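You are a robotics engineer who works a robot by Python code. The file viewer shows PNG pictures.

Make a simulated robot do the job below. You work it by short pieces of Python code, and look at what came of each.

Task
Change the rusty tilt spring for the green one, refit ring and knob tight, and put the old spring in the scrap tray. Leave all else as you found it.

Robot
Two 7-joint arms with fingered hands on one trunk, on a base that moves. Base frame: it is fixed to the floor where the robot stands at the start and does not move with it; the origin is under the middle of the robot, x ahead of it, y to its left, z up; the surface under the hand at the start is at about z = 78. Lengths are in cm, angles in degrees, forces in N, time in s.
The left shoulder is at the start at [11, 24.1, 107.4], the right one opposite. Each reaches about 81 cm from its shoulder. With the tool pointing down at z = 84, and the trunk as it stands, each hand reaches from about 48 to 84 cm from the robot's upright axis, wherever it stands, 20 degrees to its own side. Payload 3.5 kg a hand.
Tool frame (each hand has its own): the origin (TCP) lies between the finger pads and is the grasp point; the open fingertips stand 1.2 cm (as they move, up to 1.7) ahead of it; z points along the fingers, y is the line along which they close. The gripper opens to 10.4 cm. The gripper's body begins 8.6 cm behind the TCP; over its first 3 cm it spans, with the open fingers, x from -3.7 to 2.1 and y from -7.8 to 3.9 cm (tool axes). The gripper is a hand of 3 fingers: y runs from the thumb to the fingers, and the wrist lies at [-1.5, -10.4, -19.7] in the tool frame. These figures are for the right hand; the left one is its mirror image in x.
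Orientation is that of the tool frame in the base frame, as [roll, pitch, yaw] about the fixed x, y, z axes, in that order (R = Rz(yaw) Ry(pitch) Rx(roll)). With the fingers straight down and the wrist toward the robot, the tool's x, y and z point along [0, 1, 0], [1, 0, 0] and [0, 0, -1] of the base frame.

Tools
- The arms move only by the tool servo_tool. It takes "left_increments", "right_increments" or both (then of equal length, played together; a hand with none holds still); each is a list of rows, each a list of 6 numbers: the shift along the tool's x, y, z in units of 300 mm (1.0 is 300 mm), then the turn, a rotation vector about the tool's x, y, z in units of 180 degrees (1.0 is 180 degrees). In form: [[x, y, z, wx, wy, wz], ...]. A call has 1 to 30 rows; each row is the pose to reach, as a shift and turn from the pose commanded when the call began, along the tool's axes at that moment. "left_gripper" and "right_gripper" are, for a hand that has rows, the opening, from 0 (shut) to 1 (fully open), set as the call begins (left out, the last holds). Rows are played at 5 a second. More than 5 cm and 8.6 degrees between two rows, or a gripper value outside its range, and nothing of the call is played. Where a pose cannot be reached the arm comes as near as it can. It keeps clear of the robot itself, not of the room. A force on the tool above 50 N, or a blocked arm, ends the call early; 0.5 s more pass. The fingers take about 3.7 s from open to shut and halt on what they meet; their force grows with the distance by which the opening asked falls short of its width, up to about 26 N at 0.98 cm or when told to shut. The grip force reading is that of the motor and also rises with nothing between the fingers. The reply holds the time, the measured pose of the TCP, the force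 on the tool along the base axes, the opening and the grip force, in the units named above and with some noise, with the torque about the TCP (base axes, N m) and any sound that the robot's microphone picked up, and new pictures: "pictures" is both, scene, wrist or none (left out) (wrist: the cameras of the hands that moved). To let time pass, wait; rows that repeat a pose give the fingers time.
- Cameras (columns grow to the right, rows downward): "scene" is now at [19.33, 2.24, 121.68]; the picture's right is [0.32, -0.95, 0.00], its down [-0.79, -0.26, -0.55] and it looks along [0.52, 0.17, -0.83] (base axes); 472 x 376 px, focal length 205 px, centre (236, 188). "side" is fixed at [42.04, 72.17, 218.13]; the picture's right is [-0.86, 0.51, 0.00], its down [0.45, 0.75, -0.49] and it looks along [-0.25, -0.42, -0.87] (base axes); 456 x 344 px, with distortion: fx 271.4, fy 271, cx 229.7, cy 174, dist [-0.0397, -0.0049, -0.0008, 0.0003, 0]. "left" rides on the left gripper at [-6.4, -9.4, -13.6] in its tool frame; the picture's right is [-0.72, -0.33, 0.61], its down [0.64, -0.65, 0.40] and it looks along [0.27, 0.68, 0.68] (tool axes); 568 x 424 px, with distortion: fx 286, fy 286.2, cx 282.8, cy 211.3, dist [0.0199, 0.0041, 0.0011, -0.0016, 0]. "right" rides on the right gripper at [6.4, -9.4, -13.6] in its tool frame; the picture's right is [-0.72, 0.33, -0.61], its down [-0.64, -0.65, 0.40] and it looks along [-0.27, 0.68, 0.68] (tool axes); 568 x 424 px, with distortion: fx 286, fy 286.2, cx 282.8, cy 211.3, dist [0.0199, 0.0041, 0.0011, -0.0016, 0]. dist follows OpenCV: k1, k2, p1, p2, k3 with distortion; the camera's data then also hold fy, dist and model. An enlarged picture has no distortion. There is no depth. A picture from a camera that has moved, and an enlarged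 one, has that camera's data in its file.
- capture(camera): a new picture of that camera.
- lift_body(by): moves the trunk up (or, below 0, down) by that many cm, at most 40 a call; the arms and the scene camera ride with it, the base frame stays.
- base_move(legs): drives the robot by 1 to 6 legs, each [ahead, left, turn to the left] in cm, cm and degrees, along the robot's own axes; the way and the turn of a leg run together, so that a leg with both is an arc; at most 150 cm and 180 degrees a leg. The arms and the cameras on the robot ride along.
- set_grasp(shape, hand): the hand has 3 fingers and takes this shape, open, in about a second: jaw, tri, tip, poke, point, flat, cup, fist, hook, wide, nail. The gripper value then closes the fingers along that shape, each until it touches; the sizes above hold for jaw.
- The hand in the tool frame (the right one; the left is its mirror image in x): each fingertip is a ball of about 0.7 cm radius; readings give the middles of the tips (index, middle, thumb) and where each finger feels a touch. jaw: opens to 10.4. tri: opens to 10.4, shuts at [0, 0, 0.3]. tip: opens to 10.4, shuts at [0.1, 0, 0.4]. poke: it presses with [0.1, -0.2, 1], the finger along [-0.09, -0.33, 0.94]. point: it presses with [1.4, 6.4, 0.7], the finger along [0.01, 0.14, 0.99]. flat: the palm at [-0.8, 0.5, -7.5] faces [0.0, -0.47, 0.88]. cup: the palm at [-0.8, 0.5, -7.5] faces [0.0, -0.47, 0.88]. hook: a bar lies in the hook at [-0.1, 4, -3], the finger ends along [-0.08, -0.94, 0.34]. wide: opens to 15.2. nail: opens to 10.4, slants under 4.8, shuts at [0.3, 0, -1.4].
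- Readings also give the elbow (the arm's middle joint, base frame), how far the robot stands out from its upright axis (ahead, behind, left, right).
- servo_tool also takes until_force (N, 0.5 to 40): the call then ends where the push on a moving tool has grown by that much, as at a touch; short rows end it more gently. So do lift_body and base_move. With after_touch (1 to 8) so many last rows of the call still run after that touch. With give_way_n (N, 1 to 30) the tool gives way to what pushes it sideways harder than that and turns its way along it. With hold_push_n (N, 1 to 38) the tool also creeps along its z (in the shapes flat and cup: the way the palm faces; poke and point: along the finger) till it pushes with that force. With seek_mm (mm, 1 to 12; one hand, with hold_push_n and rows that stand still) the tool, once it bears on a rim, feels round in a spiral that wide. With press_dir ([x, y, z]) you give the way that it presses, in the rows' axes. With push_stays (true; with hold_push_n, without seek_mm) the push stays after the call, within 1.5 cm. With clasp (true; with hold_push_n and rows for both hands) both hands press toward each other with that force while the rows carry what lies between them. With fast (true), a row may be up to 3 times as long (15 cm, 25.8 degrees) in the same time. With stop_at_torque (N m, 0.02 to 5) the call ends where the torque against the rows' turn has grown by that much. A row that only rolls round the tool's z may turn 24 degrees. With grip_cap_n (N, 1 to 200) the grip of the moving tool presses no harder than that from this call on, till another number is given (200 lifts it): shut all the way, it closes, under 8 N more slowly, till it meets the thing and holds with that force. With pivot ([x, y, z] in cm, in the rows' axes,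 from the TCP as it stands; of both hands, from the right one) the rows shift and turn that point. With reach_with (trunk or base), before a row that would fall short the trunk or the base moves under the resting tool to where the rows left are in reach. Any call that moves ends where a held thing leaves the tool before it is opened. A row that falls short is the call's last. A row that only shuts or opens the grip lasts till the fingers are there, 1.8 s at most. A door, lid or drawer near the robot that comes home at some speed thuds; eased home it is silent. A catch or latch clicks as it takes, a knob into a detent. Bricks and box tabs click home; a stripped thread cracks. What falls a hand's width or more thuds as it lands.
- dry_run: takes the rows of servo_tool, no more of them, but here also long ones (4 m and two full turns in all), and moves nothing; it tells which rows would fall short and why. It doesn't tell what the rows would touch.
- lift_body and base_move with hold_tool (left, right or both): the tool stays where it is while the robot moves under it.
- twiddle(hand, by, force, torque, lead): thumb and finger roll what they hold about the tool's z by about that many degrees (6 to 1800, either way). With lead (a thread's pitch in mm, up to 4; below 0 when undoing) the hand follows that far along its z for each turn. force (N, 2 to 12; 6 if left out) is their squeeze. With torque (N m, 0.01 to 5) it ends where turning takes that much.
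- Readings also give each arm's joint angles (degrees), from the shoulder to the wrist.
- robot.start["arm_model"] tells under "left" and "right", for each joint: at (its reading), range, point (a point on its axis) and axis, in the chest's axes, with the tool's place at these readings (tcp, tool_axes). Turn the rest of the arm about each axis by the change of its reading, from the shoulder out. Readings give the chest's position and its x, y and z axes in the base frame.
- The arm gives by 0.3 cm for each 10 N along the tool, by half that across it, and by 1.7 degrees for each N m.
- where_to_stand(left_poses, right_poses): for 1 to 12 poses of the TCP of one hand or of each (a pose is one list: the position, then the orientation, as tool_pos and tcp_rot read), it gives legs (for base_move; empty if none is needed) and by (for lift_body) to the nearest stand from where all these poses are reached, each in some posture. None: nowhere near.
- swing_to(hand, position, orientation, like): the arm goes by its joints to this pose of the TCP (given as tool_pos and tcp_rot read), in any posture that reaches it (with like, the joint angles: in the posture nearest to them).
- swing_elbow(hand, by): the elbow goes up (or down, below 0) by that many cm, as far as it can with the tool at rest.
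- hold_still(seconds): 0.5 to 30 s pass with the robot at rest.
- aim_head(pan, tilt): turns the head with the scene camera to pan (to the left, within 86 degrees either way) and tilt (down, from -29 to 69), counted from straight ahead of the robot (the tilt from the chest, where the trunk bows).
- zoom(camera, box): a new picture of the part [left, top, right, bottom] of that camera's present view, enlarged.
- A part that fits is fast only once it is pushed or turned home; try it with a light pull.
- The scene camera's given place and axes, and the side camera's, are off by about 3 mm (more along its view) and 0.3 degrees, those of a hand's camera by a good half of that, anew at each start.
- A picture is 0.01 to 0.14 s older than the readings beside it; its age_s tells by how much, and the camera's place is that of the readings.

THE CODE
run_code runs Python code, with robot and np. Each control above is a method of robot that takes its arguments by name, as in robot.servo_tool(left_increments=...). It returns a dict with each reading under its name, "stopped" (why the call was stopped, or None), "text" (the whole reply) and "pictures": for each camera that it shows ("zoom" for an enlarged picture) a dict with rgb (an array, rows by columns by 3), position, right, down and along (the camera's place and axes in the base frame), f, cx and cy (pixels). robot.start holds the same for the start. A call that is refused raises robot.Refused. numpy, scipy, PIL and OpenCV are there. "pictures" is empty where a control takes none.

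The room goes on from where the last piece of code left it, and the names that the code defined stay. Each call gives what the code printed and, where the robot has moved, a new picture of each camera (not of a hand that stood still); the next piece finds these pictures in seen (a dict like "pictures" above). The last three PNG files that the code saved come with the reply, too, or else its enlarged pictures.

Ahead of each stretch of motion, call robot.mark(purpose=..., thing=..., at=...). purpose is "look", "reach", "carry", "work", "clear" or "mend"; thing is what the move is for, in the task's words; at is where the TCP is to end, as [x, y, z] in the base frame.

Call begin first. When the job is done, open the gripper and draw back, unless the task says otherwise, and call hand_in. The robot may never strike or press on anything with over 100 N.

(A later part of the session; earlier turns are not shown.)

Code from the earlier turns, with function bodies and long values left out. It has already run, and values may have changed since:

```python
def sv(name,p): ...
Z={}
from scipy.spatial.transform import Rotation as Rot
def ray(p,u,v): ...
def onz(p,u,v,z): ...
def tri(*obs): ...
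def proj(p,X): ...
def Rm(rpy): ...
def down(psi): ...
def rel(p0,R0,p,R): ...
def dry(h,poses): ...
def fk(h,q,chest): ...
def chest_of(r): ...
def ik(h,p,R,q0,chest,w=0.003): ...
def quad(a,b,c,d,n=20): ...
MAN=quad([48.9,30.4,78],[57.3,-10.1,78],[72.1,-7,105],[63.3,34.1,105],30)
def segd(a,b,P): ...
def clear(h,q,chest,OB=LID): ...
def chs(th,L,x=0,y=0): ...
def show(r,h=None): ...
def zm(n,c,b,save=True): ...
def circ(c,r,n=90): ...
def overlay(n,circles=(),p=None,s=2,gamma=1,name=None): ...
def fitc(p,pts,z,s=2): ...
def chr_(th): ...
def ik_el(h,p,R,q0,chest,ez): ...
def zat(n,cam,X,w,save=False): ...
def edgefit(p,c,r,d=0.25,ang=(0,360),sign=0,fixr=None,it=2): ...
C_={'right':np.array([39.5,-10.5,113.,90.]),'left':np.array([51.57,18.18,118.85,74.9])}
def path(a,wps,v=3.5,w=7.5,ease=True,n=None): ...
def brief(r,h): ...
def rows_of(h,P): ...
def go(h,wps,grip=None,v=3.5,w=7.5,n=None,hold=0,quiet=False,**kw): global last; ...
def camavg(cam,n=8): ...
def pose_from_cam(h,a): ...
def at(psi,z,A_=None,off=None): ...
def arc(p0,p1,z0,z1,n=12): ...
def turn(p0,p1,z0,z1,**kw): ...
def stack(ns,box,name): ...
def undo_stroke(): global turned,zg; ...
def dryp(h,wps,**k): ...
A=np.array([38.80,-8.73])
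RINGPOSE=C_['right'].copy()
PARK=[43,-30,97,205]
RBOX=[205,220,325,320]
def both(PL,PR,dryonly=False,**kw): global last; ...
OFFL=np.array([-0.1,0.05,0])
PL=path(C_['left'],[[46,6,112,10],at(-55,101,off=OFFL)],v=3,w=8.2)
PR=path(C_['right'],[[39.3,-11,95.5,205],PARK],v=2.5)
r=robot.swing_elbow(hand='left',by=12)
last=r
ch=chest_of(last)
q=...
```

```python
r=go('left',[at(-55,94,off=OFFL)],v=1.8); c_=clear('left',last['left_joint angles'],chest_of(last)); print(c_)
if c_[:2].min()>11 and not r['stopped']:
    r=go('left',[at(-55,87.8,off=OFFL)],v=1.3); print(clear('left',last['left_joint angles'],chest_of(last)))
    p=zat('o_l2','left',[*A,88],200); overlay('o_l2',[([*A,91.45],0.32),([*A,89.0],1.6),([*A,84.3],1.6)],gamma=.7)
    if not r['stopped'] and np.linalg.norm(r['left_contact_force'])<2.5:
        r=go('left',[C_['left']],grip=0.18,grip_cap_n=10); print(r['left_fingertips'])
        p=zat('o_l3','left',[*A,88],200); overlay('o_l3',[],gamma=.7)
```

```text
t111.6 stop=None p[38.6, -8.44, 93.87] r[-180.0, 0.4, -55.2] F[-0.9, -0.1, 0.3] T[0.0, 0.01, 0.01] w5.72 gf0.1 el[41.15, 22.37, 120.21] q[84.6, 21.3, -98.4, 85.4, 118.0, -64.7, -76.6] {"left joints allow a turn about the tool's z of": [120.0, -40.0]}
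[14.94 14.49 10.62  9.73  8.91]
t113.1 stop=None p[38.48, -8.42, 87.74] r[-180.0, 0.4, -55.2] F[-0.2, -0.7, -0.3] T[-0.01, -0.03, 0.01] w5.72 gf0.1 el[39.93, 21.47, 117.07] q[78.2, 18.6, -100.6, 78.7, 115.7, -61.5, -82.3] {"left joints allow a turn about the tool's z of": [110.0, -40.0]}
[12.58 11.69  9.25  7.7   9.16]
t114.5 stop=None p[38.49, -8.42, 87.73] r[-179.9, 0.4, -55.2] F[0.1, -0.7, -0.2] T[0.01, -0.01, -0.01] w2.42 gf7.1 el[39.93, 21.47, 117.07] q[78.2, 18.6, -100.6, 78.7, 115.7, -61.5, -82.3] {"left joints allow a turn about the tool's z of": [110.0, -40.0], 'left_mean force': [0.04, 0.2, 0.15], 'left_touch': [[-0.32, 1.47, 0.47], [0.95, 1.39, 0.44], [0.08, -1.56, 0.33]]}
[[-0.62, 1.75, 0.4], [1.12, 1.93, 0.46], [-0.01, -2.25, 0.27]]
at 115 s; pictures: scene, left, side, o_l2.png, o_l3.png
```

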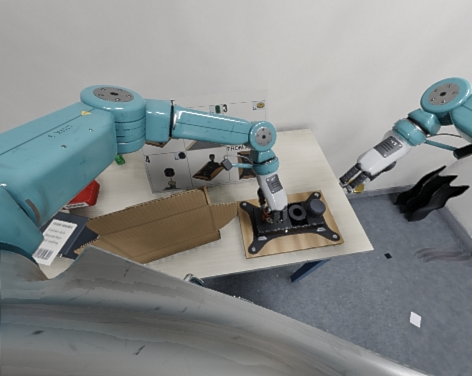

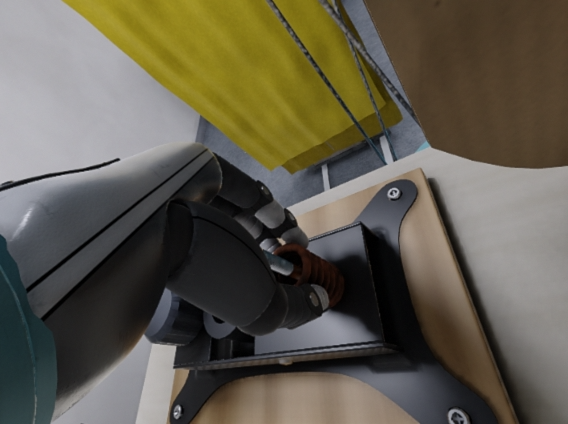

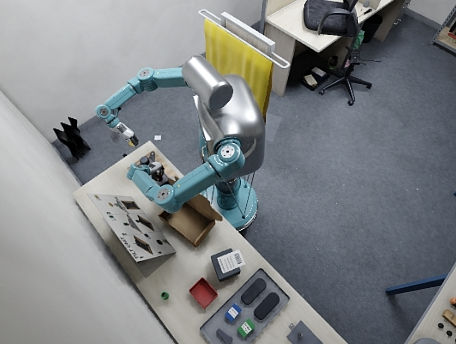

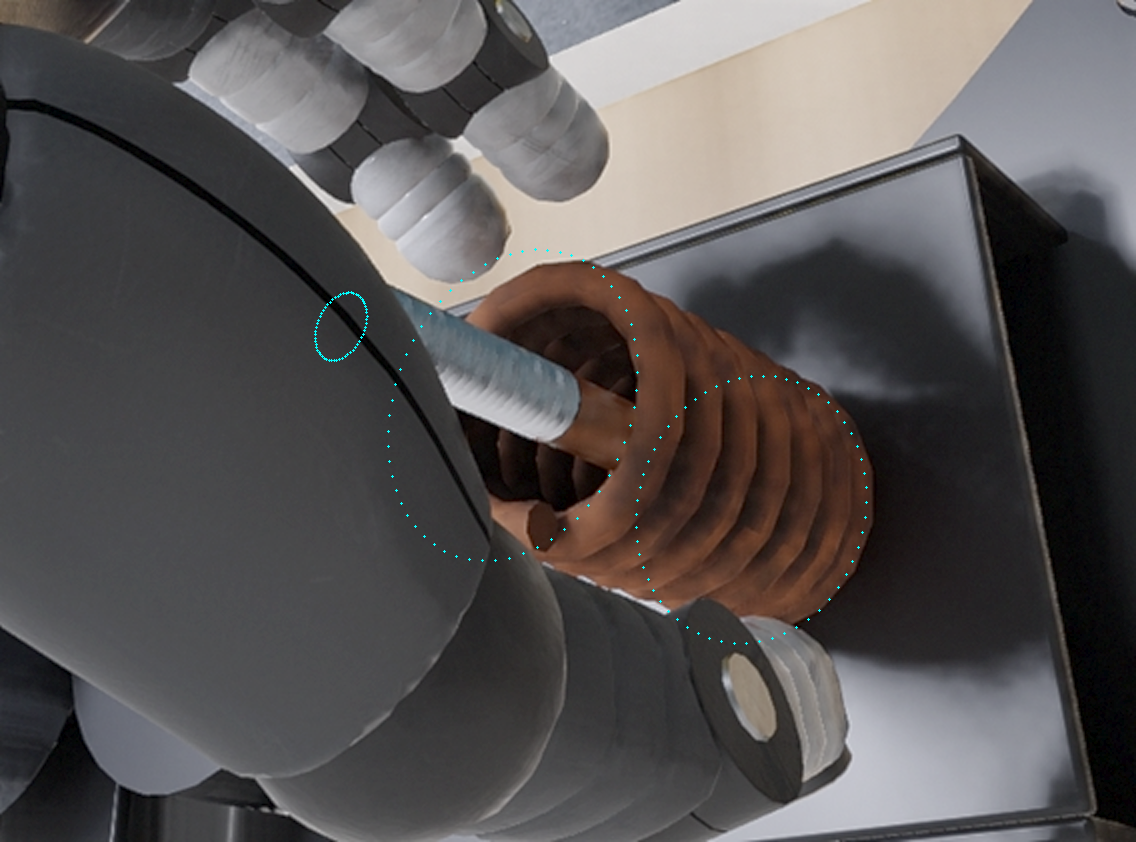

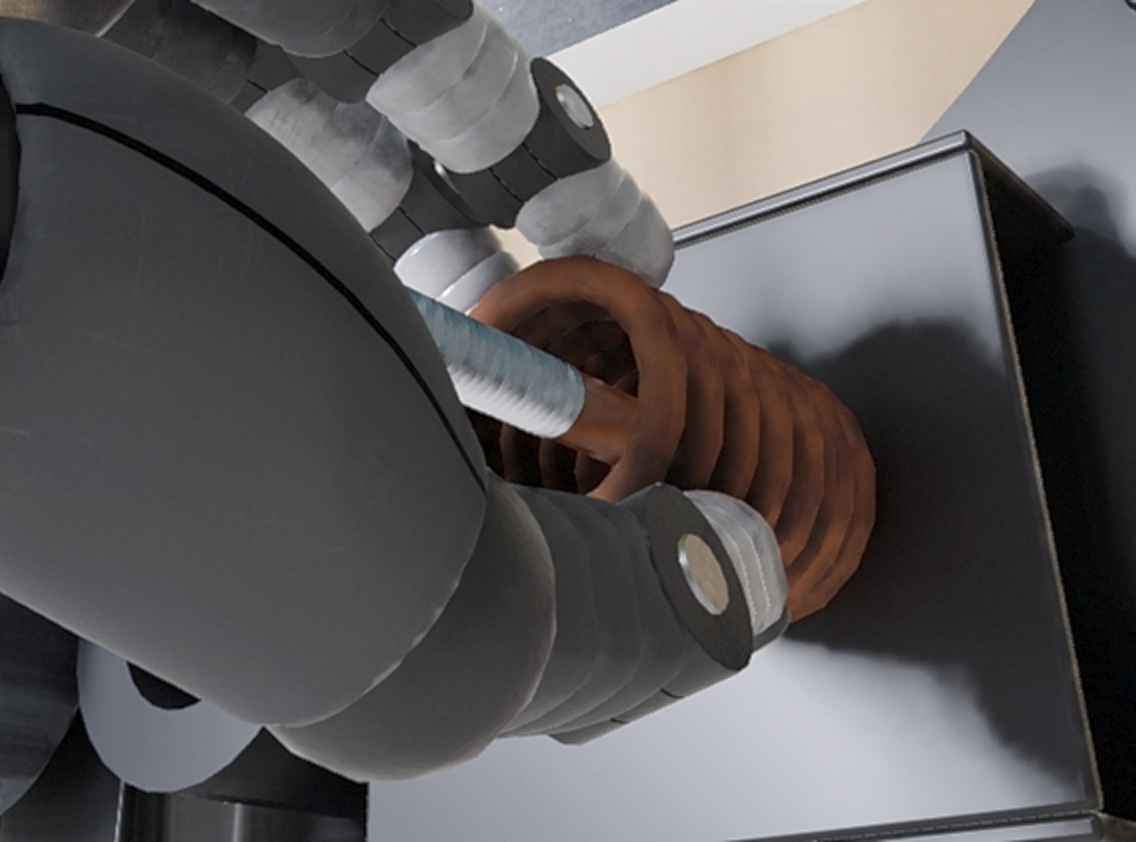

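```python
TILT={}
def rows_of(h,P):
    a=C_[h]; out=[]; R0=down(a[3]); E=np.eye(3)
    if h in TILT: R0=Rm([180+TILT[h][0],TILT[h][1],a[3]])
    for p in P:
        rv=[0.,0.,float(-(p[3]-a[3])/180)] if h not in TILT else [float(x) for x in Rot.from_matrix(R0.T@down(p[3])).as_rotvec()/np.pi]
        out.append([float(x) for x in R0.T@(p[:3]-a[:3])/30]+rv)
    return out
print('tray',[onz(Z['left1'],u/2,v/2,82) for u,v in [(592,249),(727,256),(697,349),(546,336)]])
TRAY=np.array([46.2,55.0])
C_['left']=np.array([38.5,-8.44,87.76,-55.2]); SPRINGPOSE=C_['left'].copy(); TILT['left']=(0.05,0.4)
robot.mark(purpose='carry',thing='rusty tilt spring',at=[*TRAY,82])
r=go('left',[[38.6,-8.55,97,-55]],v=0.5,grip=0.12,until_force=6); del TILT['left']
wps=[[41,-3,100,-45],[45,22,99.5,5],[46,45,95,45],[*TRAY,89,59],[*TRAY,84.5,60]]
if not r['stopped'] and r.get('left_touch') and dryp('left',wps,v=3.3,w=7):
    r=go('left',wps,v=3.3,w=7); print(clear('left',last['left_joint angles'],chest_of(last)))
    p=zat('t_l1','left',[*TRAY,80],300); overlay('t_l1',[([*TRAY,78.3],1.6)],gamma=.7)
zat('p_s1','scene',[*A,87],78,True); zat('p_d1','side',[*A,87],76,True);
```

```text
tray [array([48.72, 61.55, 82.  ]), array([51.38, 51.33, 82.  ]), array([42.94, 48.51, 82.  ]), array([40.51, 59.5 , 82.  ])]
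t118.7 stop=None p[38.63, -8.72, 97.03] r[179.8, -0.2, -54.8] F[0.2, -1.0, -0.3] T[0.0, 0.0, 0.0] w2.49 gf10.1 el[41.28, 22.95, 121.73] q[87.0, 22.4, -96.1, 87.9, 118.8, -66.3, -73.8] {"left joints allow a turn about the tool's z of": [120.0, -50.0], 'left_touch': [[-0.34, 1.45, 0.41], [1.04, 1.33, 0.36], [0.16, -1.58, 0.29]]}
22 every row is in reach
t124.7 stop=None p[46.02, 55.0, 84.18] r[-179.9, 0.3, 60.1] F[0.0, -0.5, -0.4] T[0.0, 0.0, 0.0] w2.52 gf10.3 el[14.8, 46.98, 109.24] q[-14.2, 52.9, 33.8, 62.2, 89.0, -64.7, -67.4] {"left joints allow a turn about the tool's z of": [30.0, -200.0], 'left_touch': [[-0.33, 1.38, 0.44], [0.99, 1.35, 0.39], [0.17, -1.62, 0.34]]}
[16.25 19.54 32.19 24.71 31.9 ]
at 125 s; pictures: scene, left, side, t_l1.png, p_s1.png, p_d1.png
```

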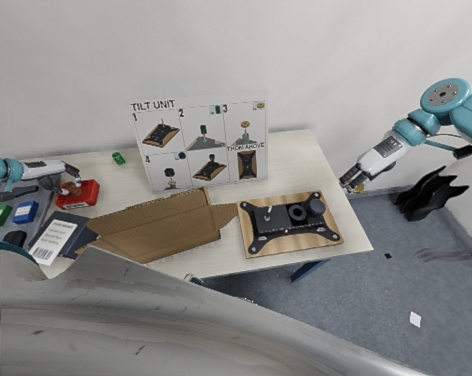

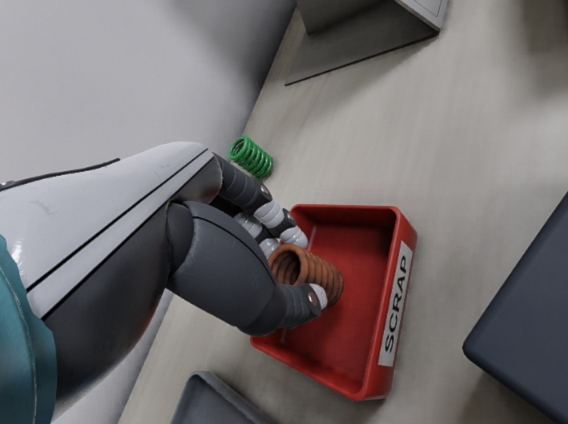

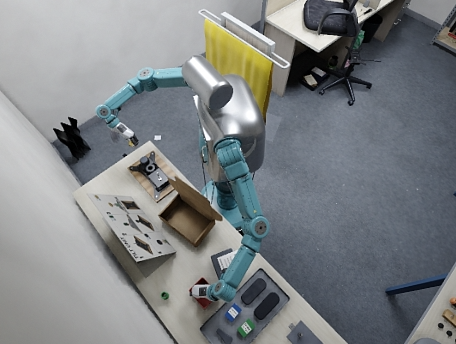

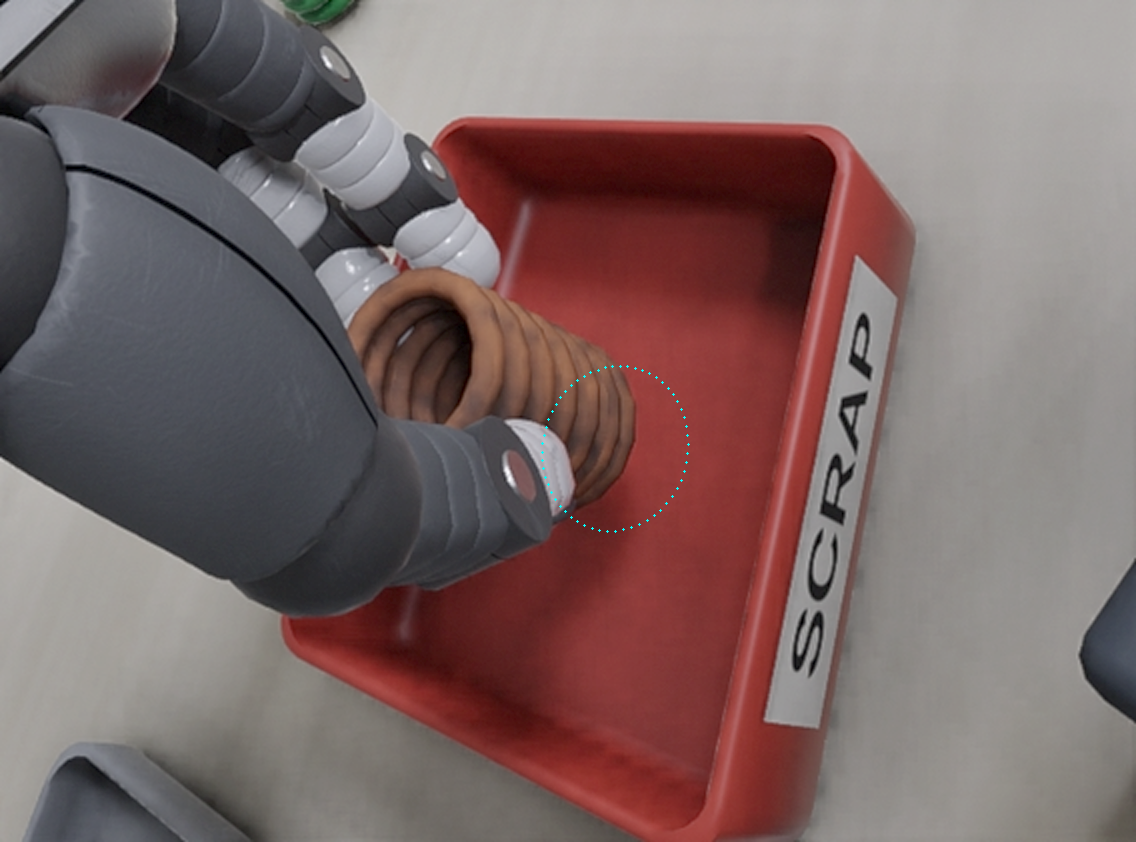

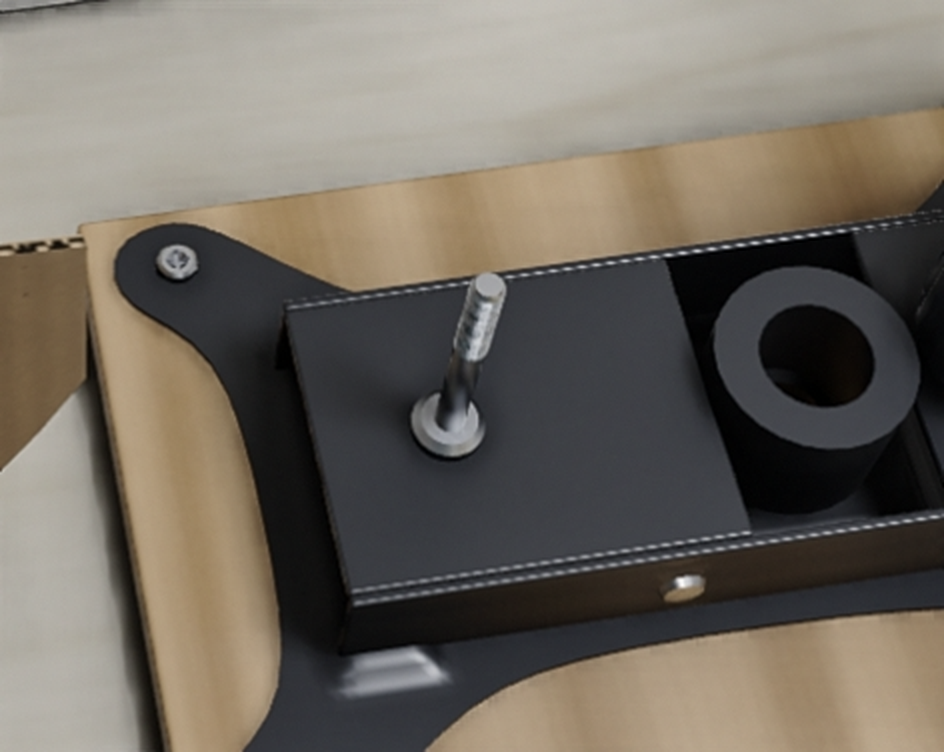

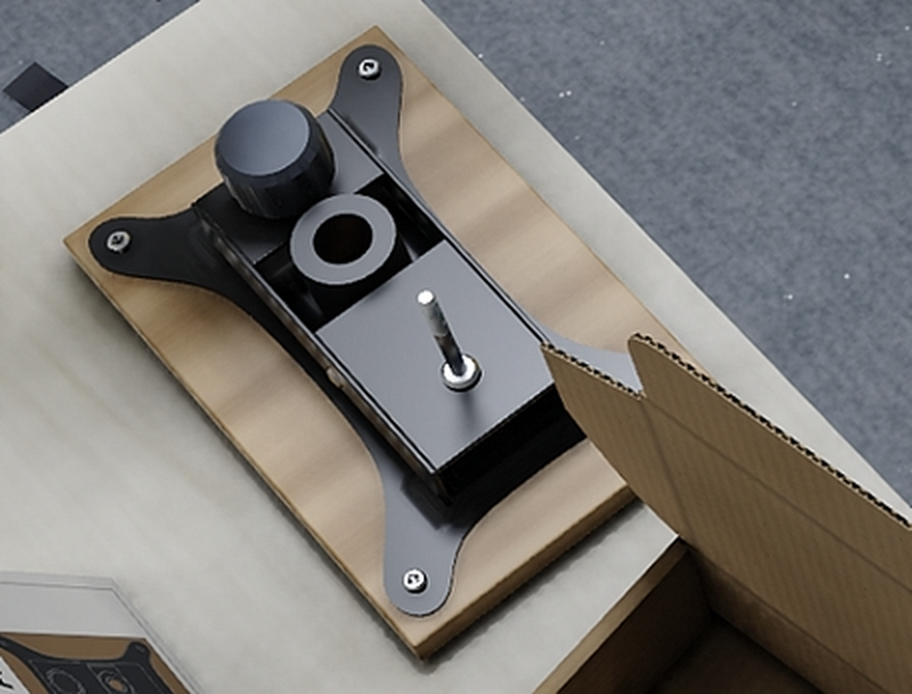

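```python
G=np.array([62.1,47.15])
zat('g_l2','left',[*G,81],110)
r=go('left',[[*TRAY,81.3,60]],v=0.3,until_force=2.5)
C_['left']=np.array([*r['left_tool_pos'],60.])
if r['stopped']:
    robot.mark(purpose='clear',thing='rusty tilt spring',at=[*TRAY,87.5])
    r=go('left',[C_['left']],grip=0.46)
zat('g_l3','left',[*G,81],110); overlay('g_l3',[([*G,82.7],1.6),([*G,78.2],1.6)],gamma=.8)
zat('g_s3','scene',[*G,81],78); overlay('g_s3',[([*G,82.7],1.6),([*G,78.2],1.6)],gamma=.8)
zat('t_l2','left',[*TRAY,80],300,True);
```

```text
t126.9 stop=stopped in row 9 (left hand): the force on the tool changed by as much as was asked; the commanded pose now lies on the row's line, as far along as the tool got p[45.95, 54.87, 82.23] r[-179.8, 0.2, 60.1] F[-0.1, -0.6, 1.7] T[0.01, -0.01, 0.01] w2.56 gf9.5 el[15.21, 46.34, 108.72] q[-11.5, 51.8, 31.5, 59.1, 88.4, -63.5, -70.0] {"left joints allow a turn about the tool's z of": [30.0, -190.0], 'stopped in row 9 (left hand)': "the force on the tool changed by as much as was asked; the commanded pose now lies on the row's line, as far along as the tool got", 'left_touch': [[-0.3, 1.43, 0.37], [0.89, 1.43, 0.39], [0.21, -1.65, 0.31]]}
t128.4 stop=None p[46.06, 54.82, 82.34] r[-179.8, 0.2, 60.1] F[0.3, -0.7, -0.1] T[0.01, 0.01, -0.03] w4.74 gf0.0 el[14.83, 46.63, 108.6] q[-11.8, 51.7, 31.7, 59.4, 88.5, -63.6, -69.9] {"left joints allow a turn about the tool's z of": [30.0, -190.0], 'left_mean force': [-0.02, -0.2, 0.28]}
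at 128 s; pictures: scene, left, side, g_l3.png, g_s3.png, t_l2.png
```

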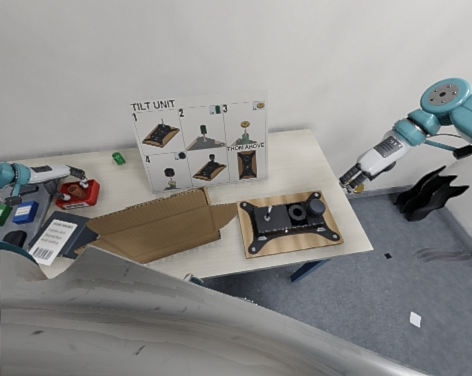

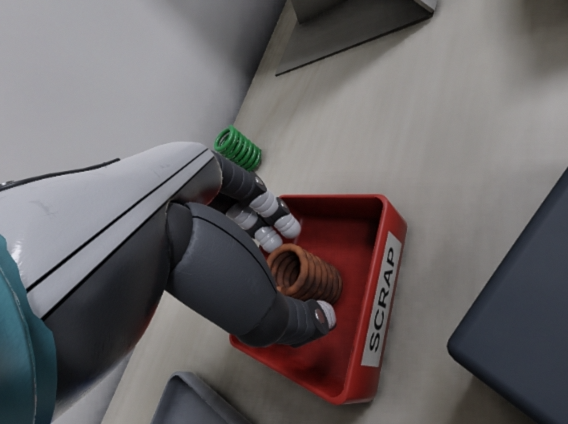

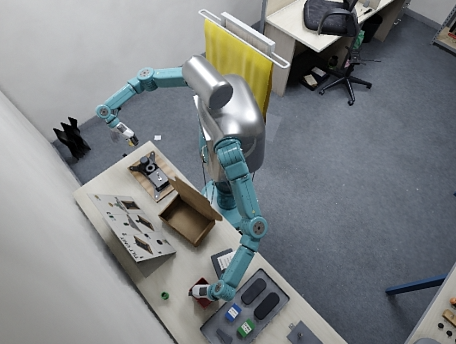

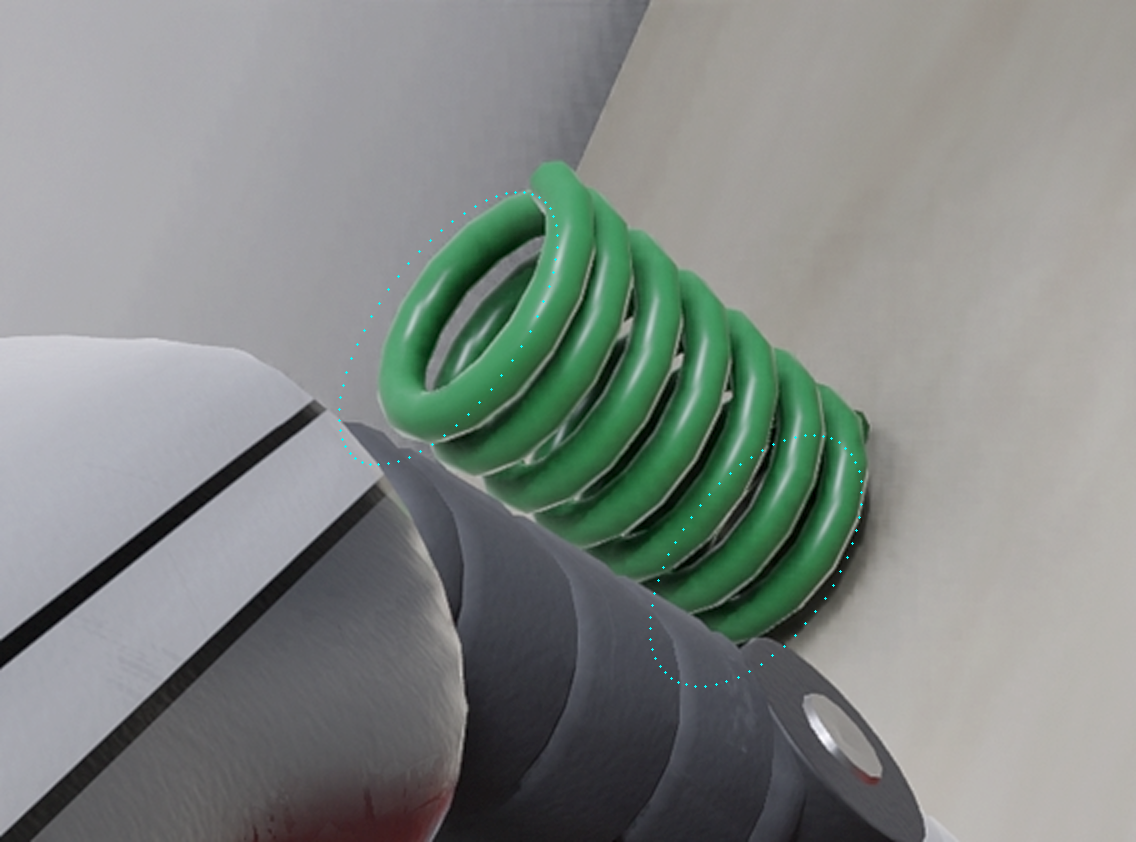

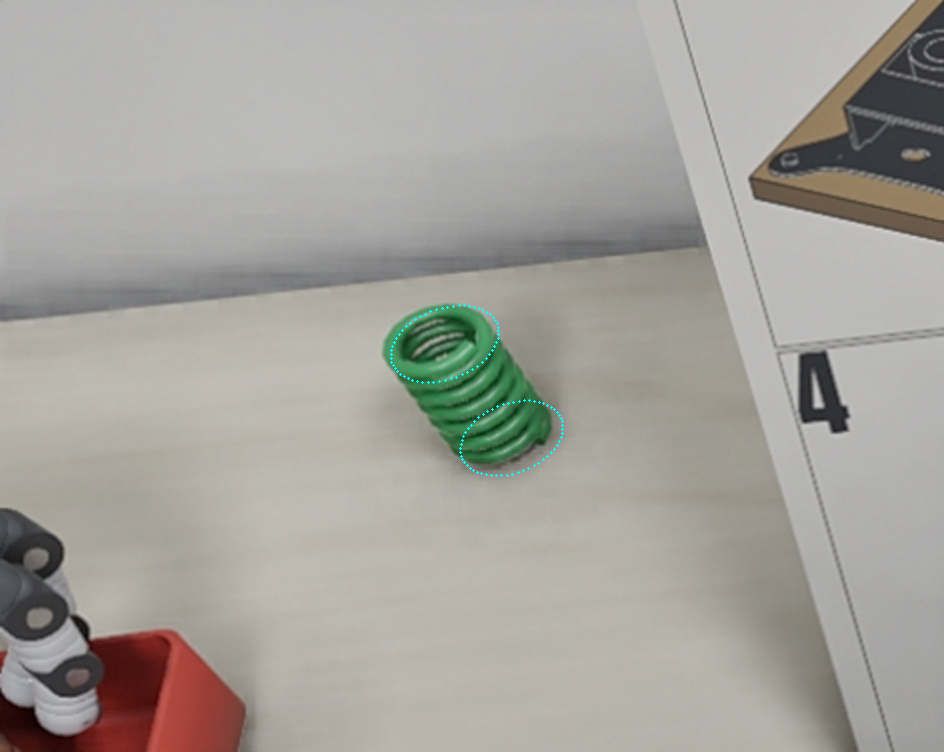

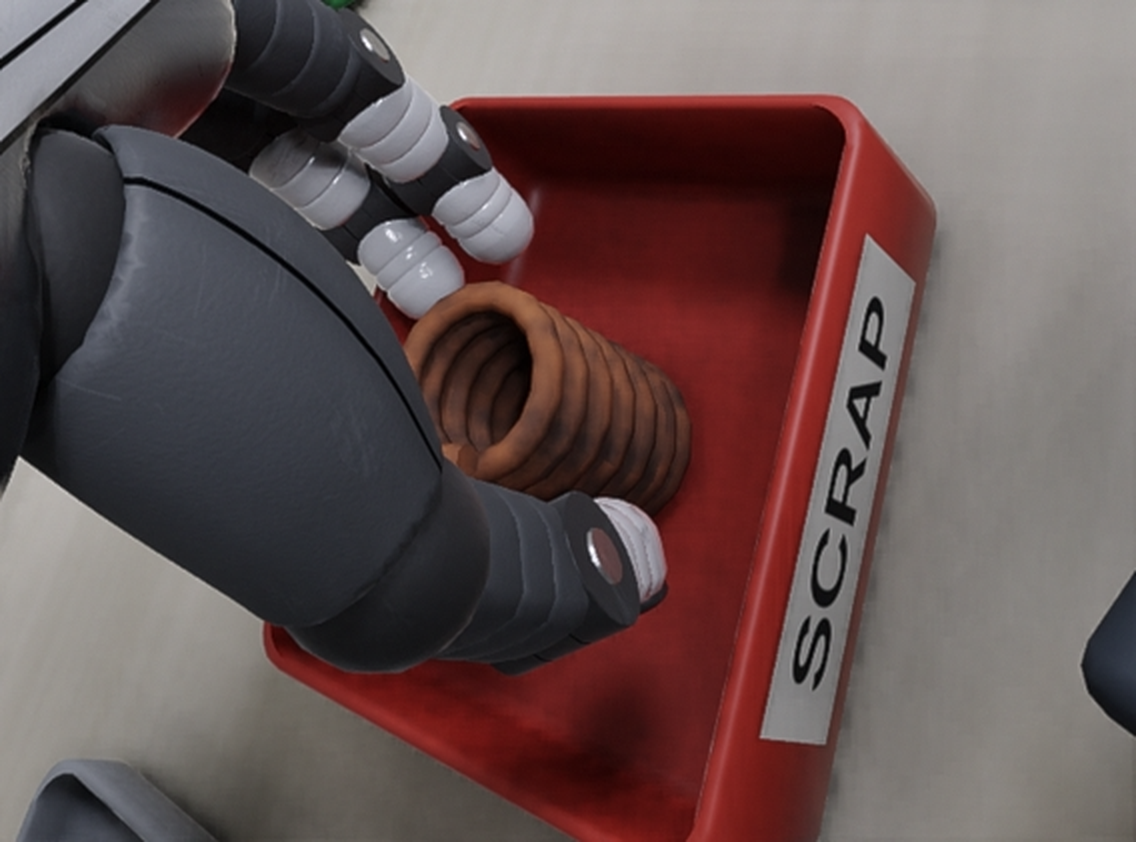

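```python
g,e=tri((Z['g_l3'],486/2,310/2),(Z['tray1'],464/2,145/2),(Z['g_s3'],437/2,343/2),(Z['sideL'],104,207.5)); print(g,e)
G=g[:2]; OFFL=np.array([-0.2,0.05,0])
robot.mark(purpose='reach',thing='green spring',at=at(85,81.8,G,OFFL)[:3])
wps=[[*C_['left'][:2],86.3,61],[54,51,88.5,73],at(85,86.5,G,OFFL)]
if dryp('left',wps+[at(85,81.8,G,OFFL)],v=2):
    r=go('left',wps,v=2,grip=0.52)
zat('g_l4','left',[*G,81],160); overlay('g_l4',[([*G,82.7],1.6),([*G,78.3],1.6)],gamma=.8)
```

```text
[62.06 47.03 82.6 ] [0.29, 0.18, 0.34, 0.29]
14 every row is in reach
t131.4 stop=None p[62.26, 46.77, 86.61] r[179.8, 0.4, 85.0] F[-0.9, 0.6, 0.5] T[0.03, -0.02, 0.02] w5.23 gf0.0 el[24.55, 42.96, 108.85] q[20.1, 52.0, 2.8, 61.3, 59.2, -52.8, -17.4] {"left joints allow a turn about the tool's z of": [30.0, -110.0]}
at 131 s; pictures: scene, left, side, g_l4.png
```

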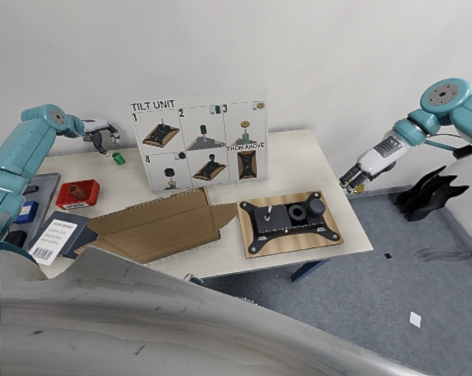

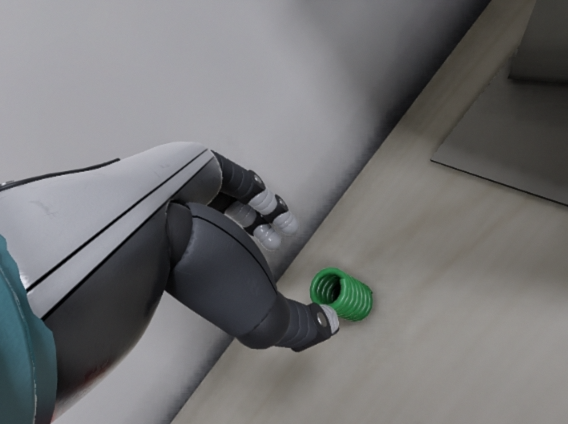

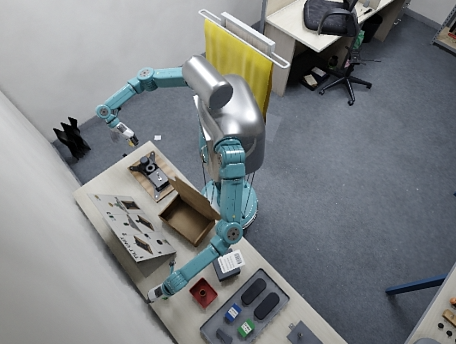

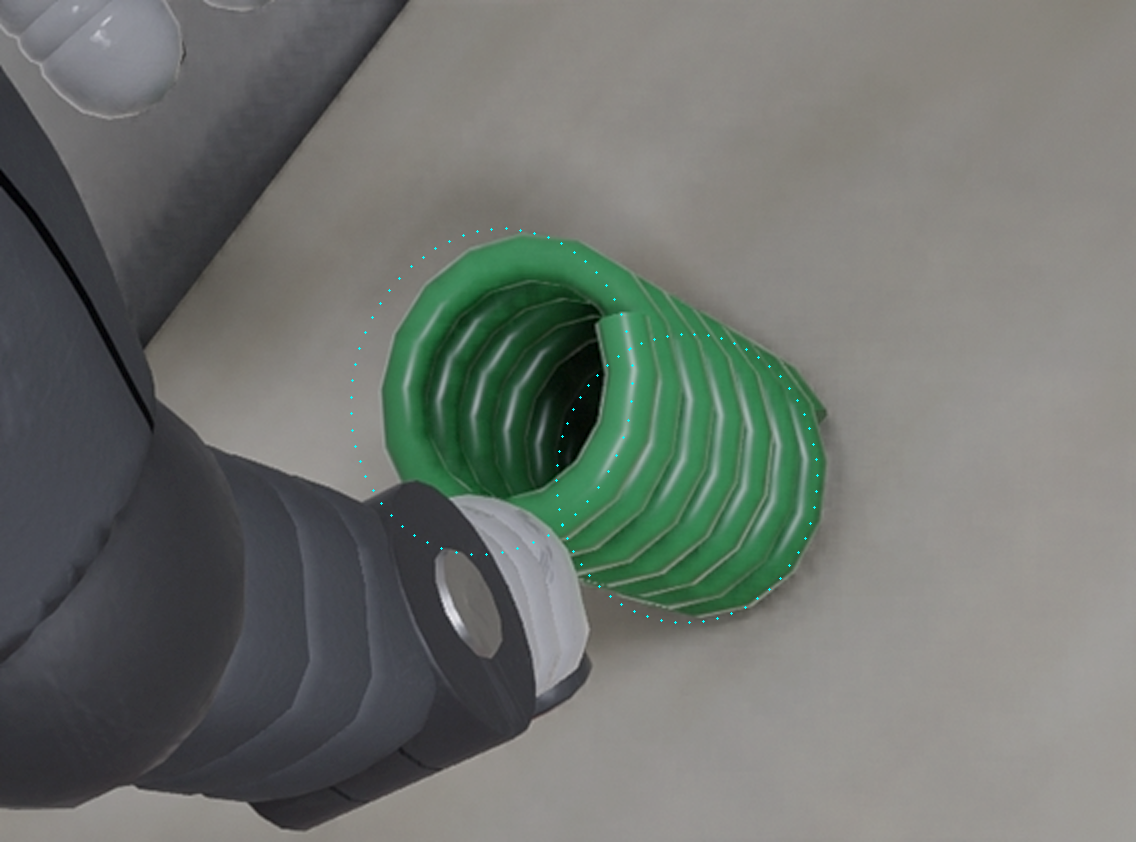

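```python
G2=G+[-0.15,0.03]
r=go('left',[at(85,81.55,G2,OFFL)],v=1.1)
zat('g_l5','left',[*G,81.8],200,True)
if not r['stopped'] and not r.get('left_touch'):
    r=go('left',[C_['left']],grip=0.12,grip_cap_n=10); print(r['left_fingertips'])
    zat('g_l6','left',[*G,81.8],200,True)
```

```text
t132.7 stop=None p[62.07, 46.84, 81.68] r[179.8, 0.4, 85.0] F[-0.6, 0.1, 0.1] T[0.02, 0.0, -0.04] w5.23 gf0.1 el[25.76, 41.16, 107.26] q[23.1, 47.4, 1.2, 50.8, 60.6, -46.8, -26.0] {"left joints allow a turn about the tool's z of": [20.0, -100.0]}
t134.2 stop=None p[62.06, 46.85, 81.67] r[179.8, 0.4, 85.0] F[0.6, 0.5, -0.1] T[0.01, 0.02, 0.0] w2.62 gf9.7 el[26.04, 41.23, 107.45] q[23.1, 47.4, 1.2, 50.9, 60.5, -46.7, -25.9] {"left joints allow a turn about the tool's z of": [20.0, -100.0], 'left_mean force': [0.03, 0.14, 0.11], 'left_touch': [[-0.44, 1.41, 0.49], [0.8, 1.52, 0.43], [-0.01, -1.52, 0.19]]}
[[-0.54, 1.76, 0.41], [1.19, 1.88, 0.42], [-0.02, -2.06, 0.17]]
at 134 s; pictures: scene, left, side, g_l5.png, g_l6.png
```

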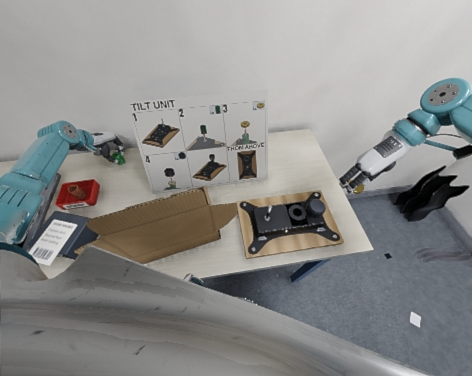

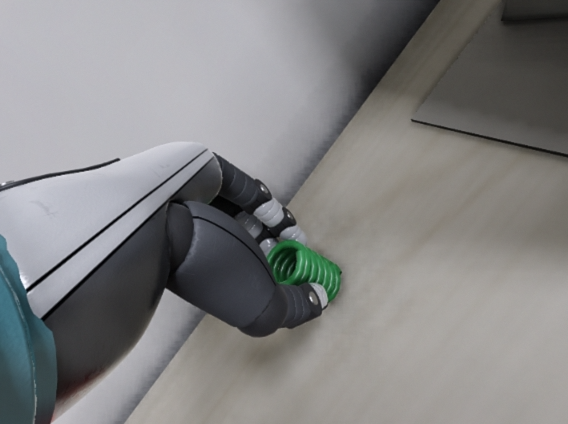

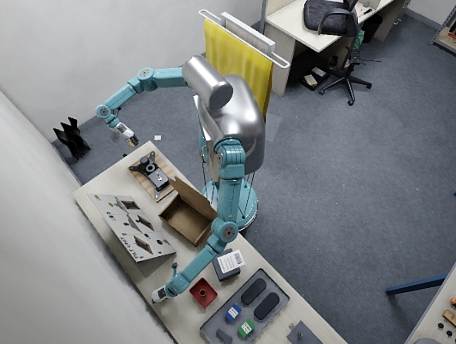

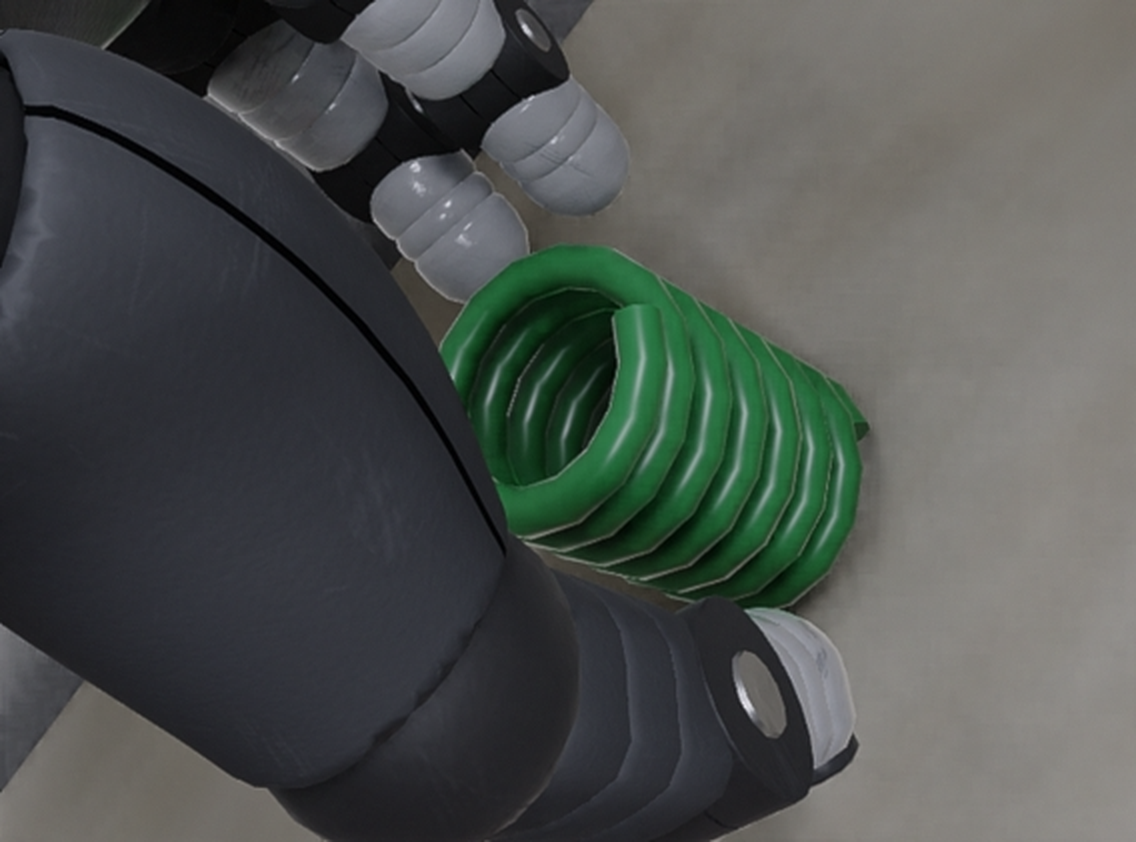

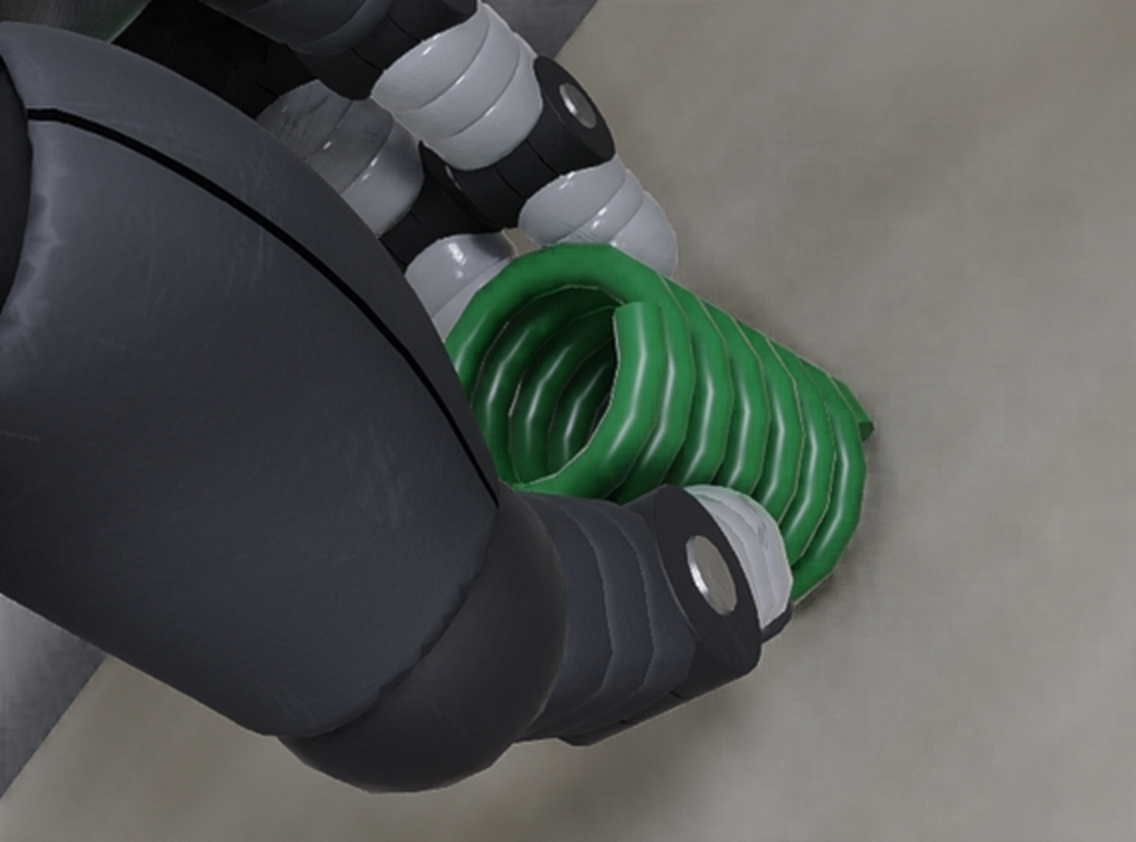

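```python
def simclear(h,wps,**k):
    q=last[h+'_joint angles']; ch=chest_of(last); out=[]
    for p_ in path(C_[h],wps,**k):
        q,e=ik(h,p_[:3],down(p_[3]),q,ch); out.append(np.r_[clear(h,q,ch),clear(h,q,ch,MAN).min(),segd(p_[:3]+[0,0,-3.7],p_[:3]+[0,0,8],MAN),fk(h,q,ch)[2][3][2]])
    return np.array(out)
robot.mark(purpose='carry',thing='green spring',at=[38.6,-8.6,87.8])
w1=[[*C_['left'][:2],85.5,85],[56,45.5,95,68],[47,35,102,35]]
w2=[[44.5,15,103,-10],[40.5,-4,101,-47],[38.62,-8.6,97,-55]]
print(simclear('left',w1+w2,v=3)[::2].round(0))
if dryp('left',w1,v=2.8):
    r=go('left',w1,v=2.8)
    print(simclear('left',w2+[[38.62,-8.6,87.8,-55]],v=3)[::2].round(0))
```

```text
[[ 10.  14.  34.  31.  38.  11.  15. 108.]
 [ 13.  16.  34.  29.  36.  13.  13. 110.]
 [ 15.  19.  33.  25.  33.  12.  13. 111.]
 [ 16.  20.  31.  22.  29.  13.  12. 112.]
 [ 17.  21.  26.  19.  25.  15.  11. 112.]
 [ 17.  20.  23.  18.  22.  16.  12. 113.]
 [ 17.  19.  20.  17.  20.  16.  13. 114.]
 [ 15.  17.  17.  16.  18.  16.  15. 113.]
 [ 11.  14.  14.  16.  16.  17.  17. 111.]
 [  8.  11.  11.  15.  14.  18.  18. 110.]
 [  7.  10.  10.  14.  11.  19.  20. 109.]
 [  7.  10.  11.  12.   9.  20.  22. 109.]
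 [  6.   8.  13.  11.   9.  21.  23. 109.]]
11 every row is in reach
t137.1 stop=None p[47.26, 35.17, 102.13] r[179.9, 0.3, 35.1] F[0.5, -0.1, -0.8] T[0.0, 0.02, 0.02] w2.58 gf9.5 el[16.09, 48.75, 112.94] q[-14.4, 61.2, 36.7, 107.6, 90.5, -81.6, -37.5] {"left joints allow a turn about the tool's z of": [150.0, -120.0], 'left_touch': [[-0.48, 1.34, 0.42], [0.78, 1.45, 0.38], [0.0, -1.46, 0.21]]}
[[ 17.  20.  23.  17.  22.  16.  12. 114.]
 [ 17.  19.  20.  17.  20.  15.  13. 115.]
 [ 14.  17.  17.  16.  18.  16.  15. 113.]
 [ 11.  14.  14.  16.  16.  17.  17. 111.]
 [  8.  11.  11.  15.  13.  18.  19. 110.]
 [  7.  11.  10.  14.  11.  19.  21. 109.]
 [  7.  10.  11.  12.   9.  20.  22. 109.]
 [  7.   9.  13.  11.   9.  21.  24. 110.]
 [  5.   7.  11.  10.   9.  20.  22. 108.]
 [  3.   6.   9.   8.   9.  16.  19. 106.]]
at 137 s; pictures: scene, left, side
```

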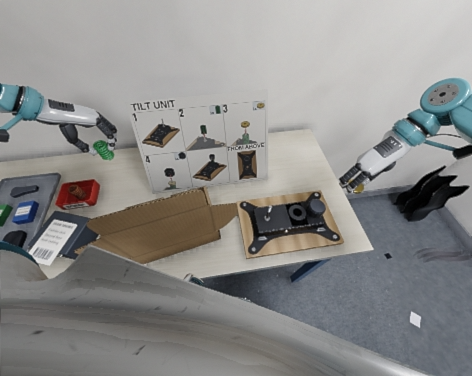

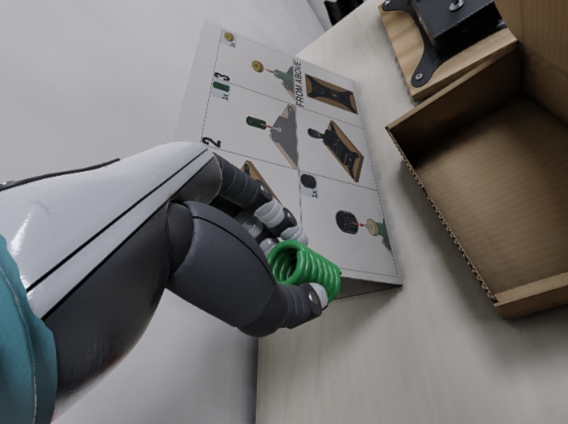

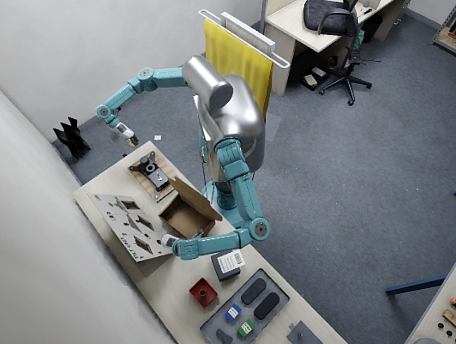

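```python
ch=chest_of(last)
for ez in (120,124,128):
    q=np.array(last['left_joint angles'])
    for e_ in np.linspace(113,ez,8): q,e=ik_el('left',C_['left'][:3],down(35),q,ch,e_)
    print(ez,q.round(0),round(e,3))
    for p_ in path(C_['left'],w2+[[38.62,-8.6,87.8,-55]],v=3):
        q,e=ik('left',p_[:3],down(p_[3]),q,ch)
    print('   end',q.round(0),round(e,2),clear('left',q,ch).round(0),fk('left',q,ch)[2][3])
```

```text
120 [-42.  73.  49. 108. 102. -65. -39.] 0.0
   end [-66. 147.  42. 112. 145. -31. -99.] 12.9 [21. 13.  5.  7.  5.] [ 39.73  29.51 132.65]
124 [-66.  77.  67. 108. 108. -57. -42.] 0.0
   end [-66. 147.  42. 112. 145. -31. -99.] 12.9 [21. 13.  5.  7.  5.] [ 39.73  29.51 132.65]
128 [-66.  77.  67. 108. 108. -57. -42.] 0.005
   end [-66. 147.  42. 112. 145. -31. -99.] 12.9 [21. 13.  5.  7.  5.] [ 39.73  29.51 132.65]
at 137 s; pictures: none, as the robot has not moved
```

```python
w2=[[44.5,15,106,-10],[40.3,-4,105.5,-47],[38.55,-8.6,103,-55]]
sc=simclear('left',w2,v=3); print(sc.min(0).round(1))
if sc[:,:2].min()>6.8 and dryp('left',w2,v=3):
    r=go('left',w2,v=3); print(clear('left',last['left_joint angles'],chest_of(last)))
    if not r['stopped']:
        r=robot.swing_elbow(hand='left',by=float(np.clip(125-r['left_elbow'][2],3,16))); last=r; brief(r,'left')
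        print(simclear('left',[[38.62,-8.6,87.8,-55]],v=3).round(0))
    zat('n_l1','left',[*A,95],200,True)
```

```text
[  7.6   9.2  11.3  13.2  10.3  15.9  11.8 110.9]
16 every row is in reach
t140.7 stop=None p[38.8, -8.62, 103.43] r[179.9, -0.3, -54.6] F[0.1, -0.5, -1.0] T[0.0, -0.02, -0.01] w2.58 gf9.5 el[38.27, 20.76, 112.73] q[65.1, 14.8, -52.8, 90.0, 93.2, -99.2, -60.6] {"left joints allow a turn about the tool's z of": [120.0, -210.0], 'left_touch': [[-0.54, 1.36, 0.42], [0.8, 1.46, 0.42], [-0.02, -1.47, 0.3]]}
[ 9.3  11.17 16.24 13.59 10.7 ]
t142.2 stop=None p[38.81, -8.72, 103.5] r[179.9, -0.3, -55.0] F[0.6, -0.3, 0.1] T[0.04, -0.02, 0.06] w2.58 gf9.5 el[41.52, 23.36, 124.95] q[93.8, 23.2, -93.4, 90.0, 123.6, -70.7, -70.4] {'left_touch': [[-0.43, 1.39, 0.36], [0.83, 1.47, 0.37], [0.0, -1.47, 0.29]]}
[[ 17.  18.  15.  12.   9.  23.  25. 123.]
 [ 16.  17.  13.  10.   9.  21.  24. 121.]
 [ 15.  15.  11.  10.   9.  20.  22. 120.]
 [ 14.  14.  10.  10.   9.  19.  21. 119.]
 [ 13.  13.  10.   9.   9.  18.  20. 118.]
 [ 12.  12.   9.   8.   9.  16.  19. 116.]]
at 142 s; pictures: scene, left, side, n_l1.png
```

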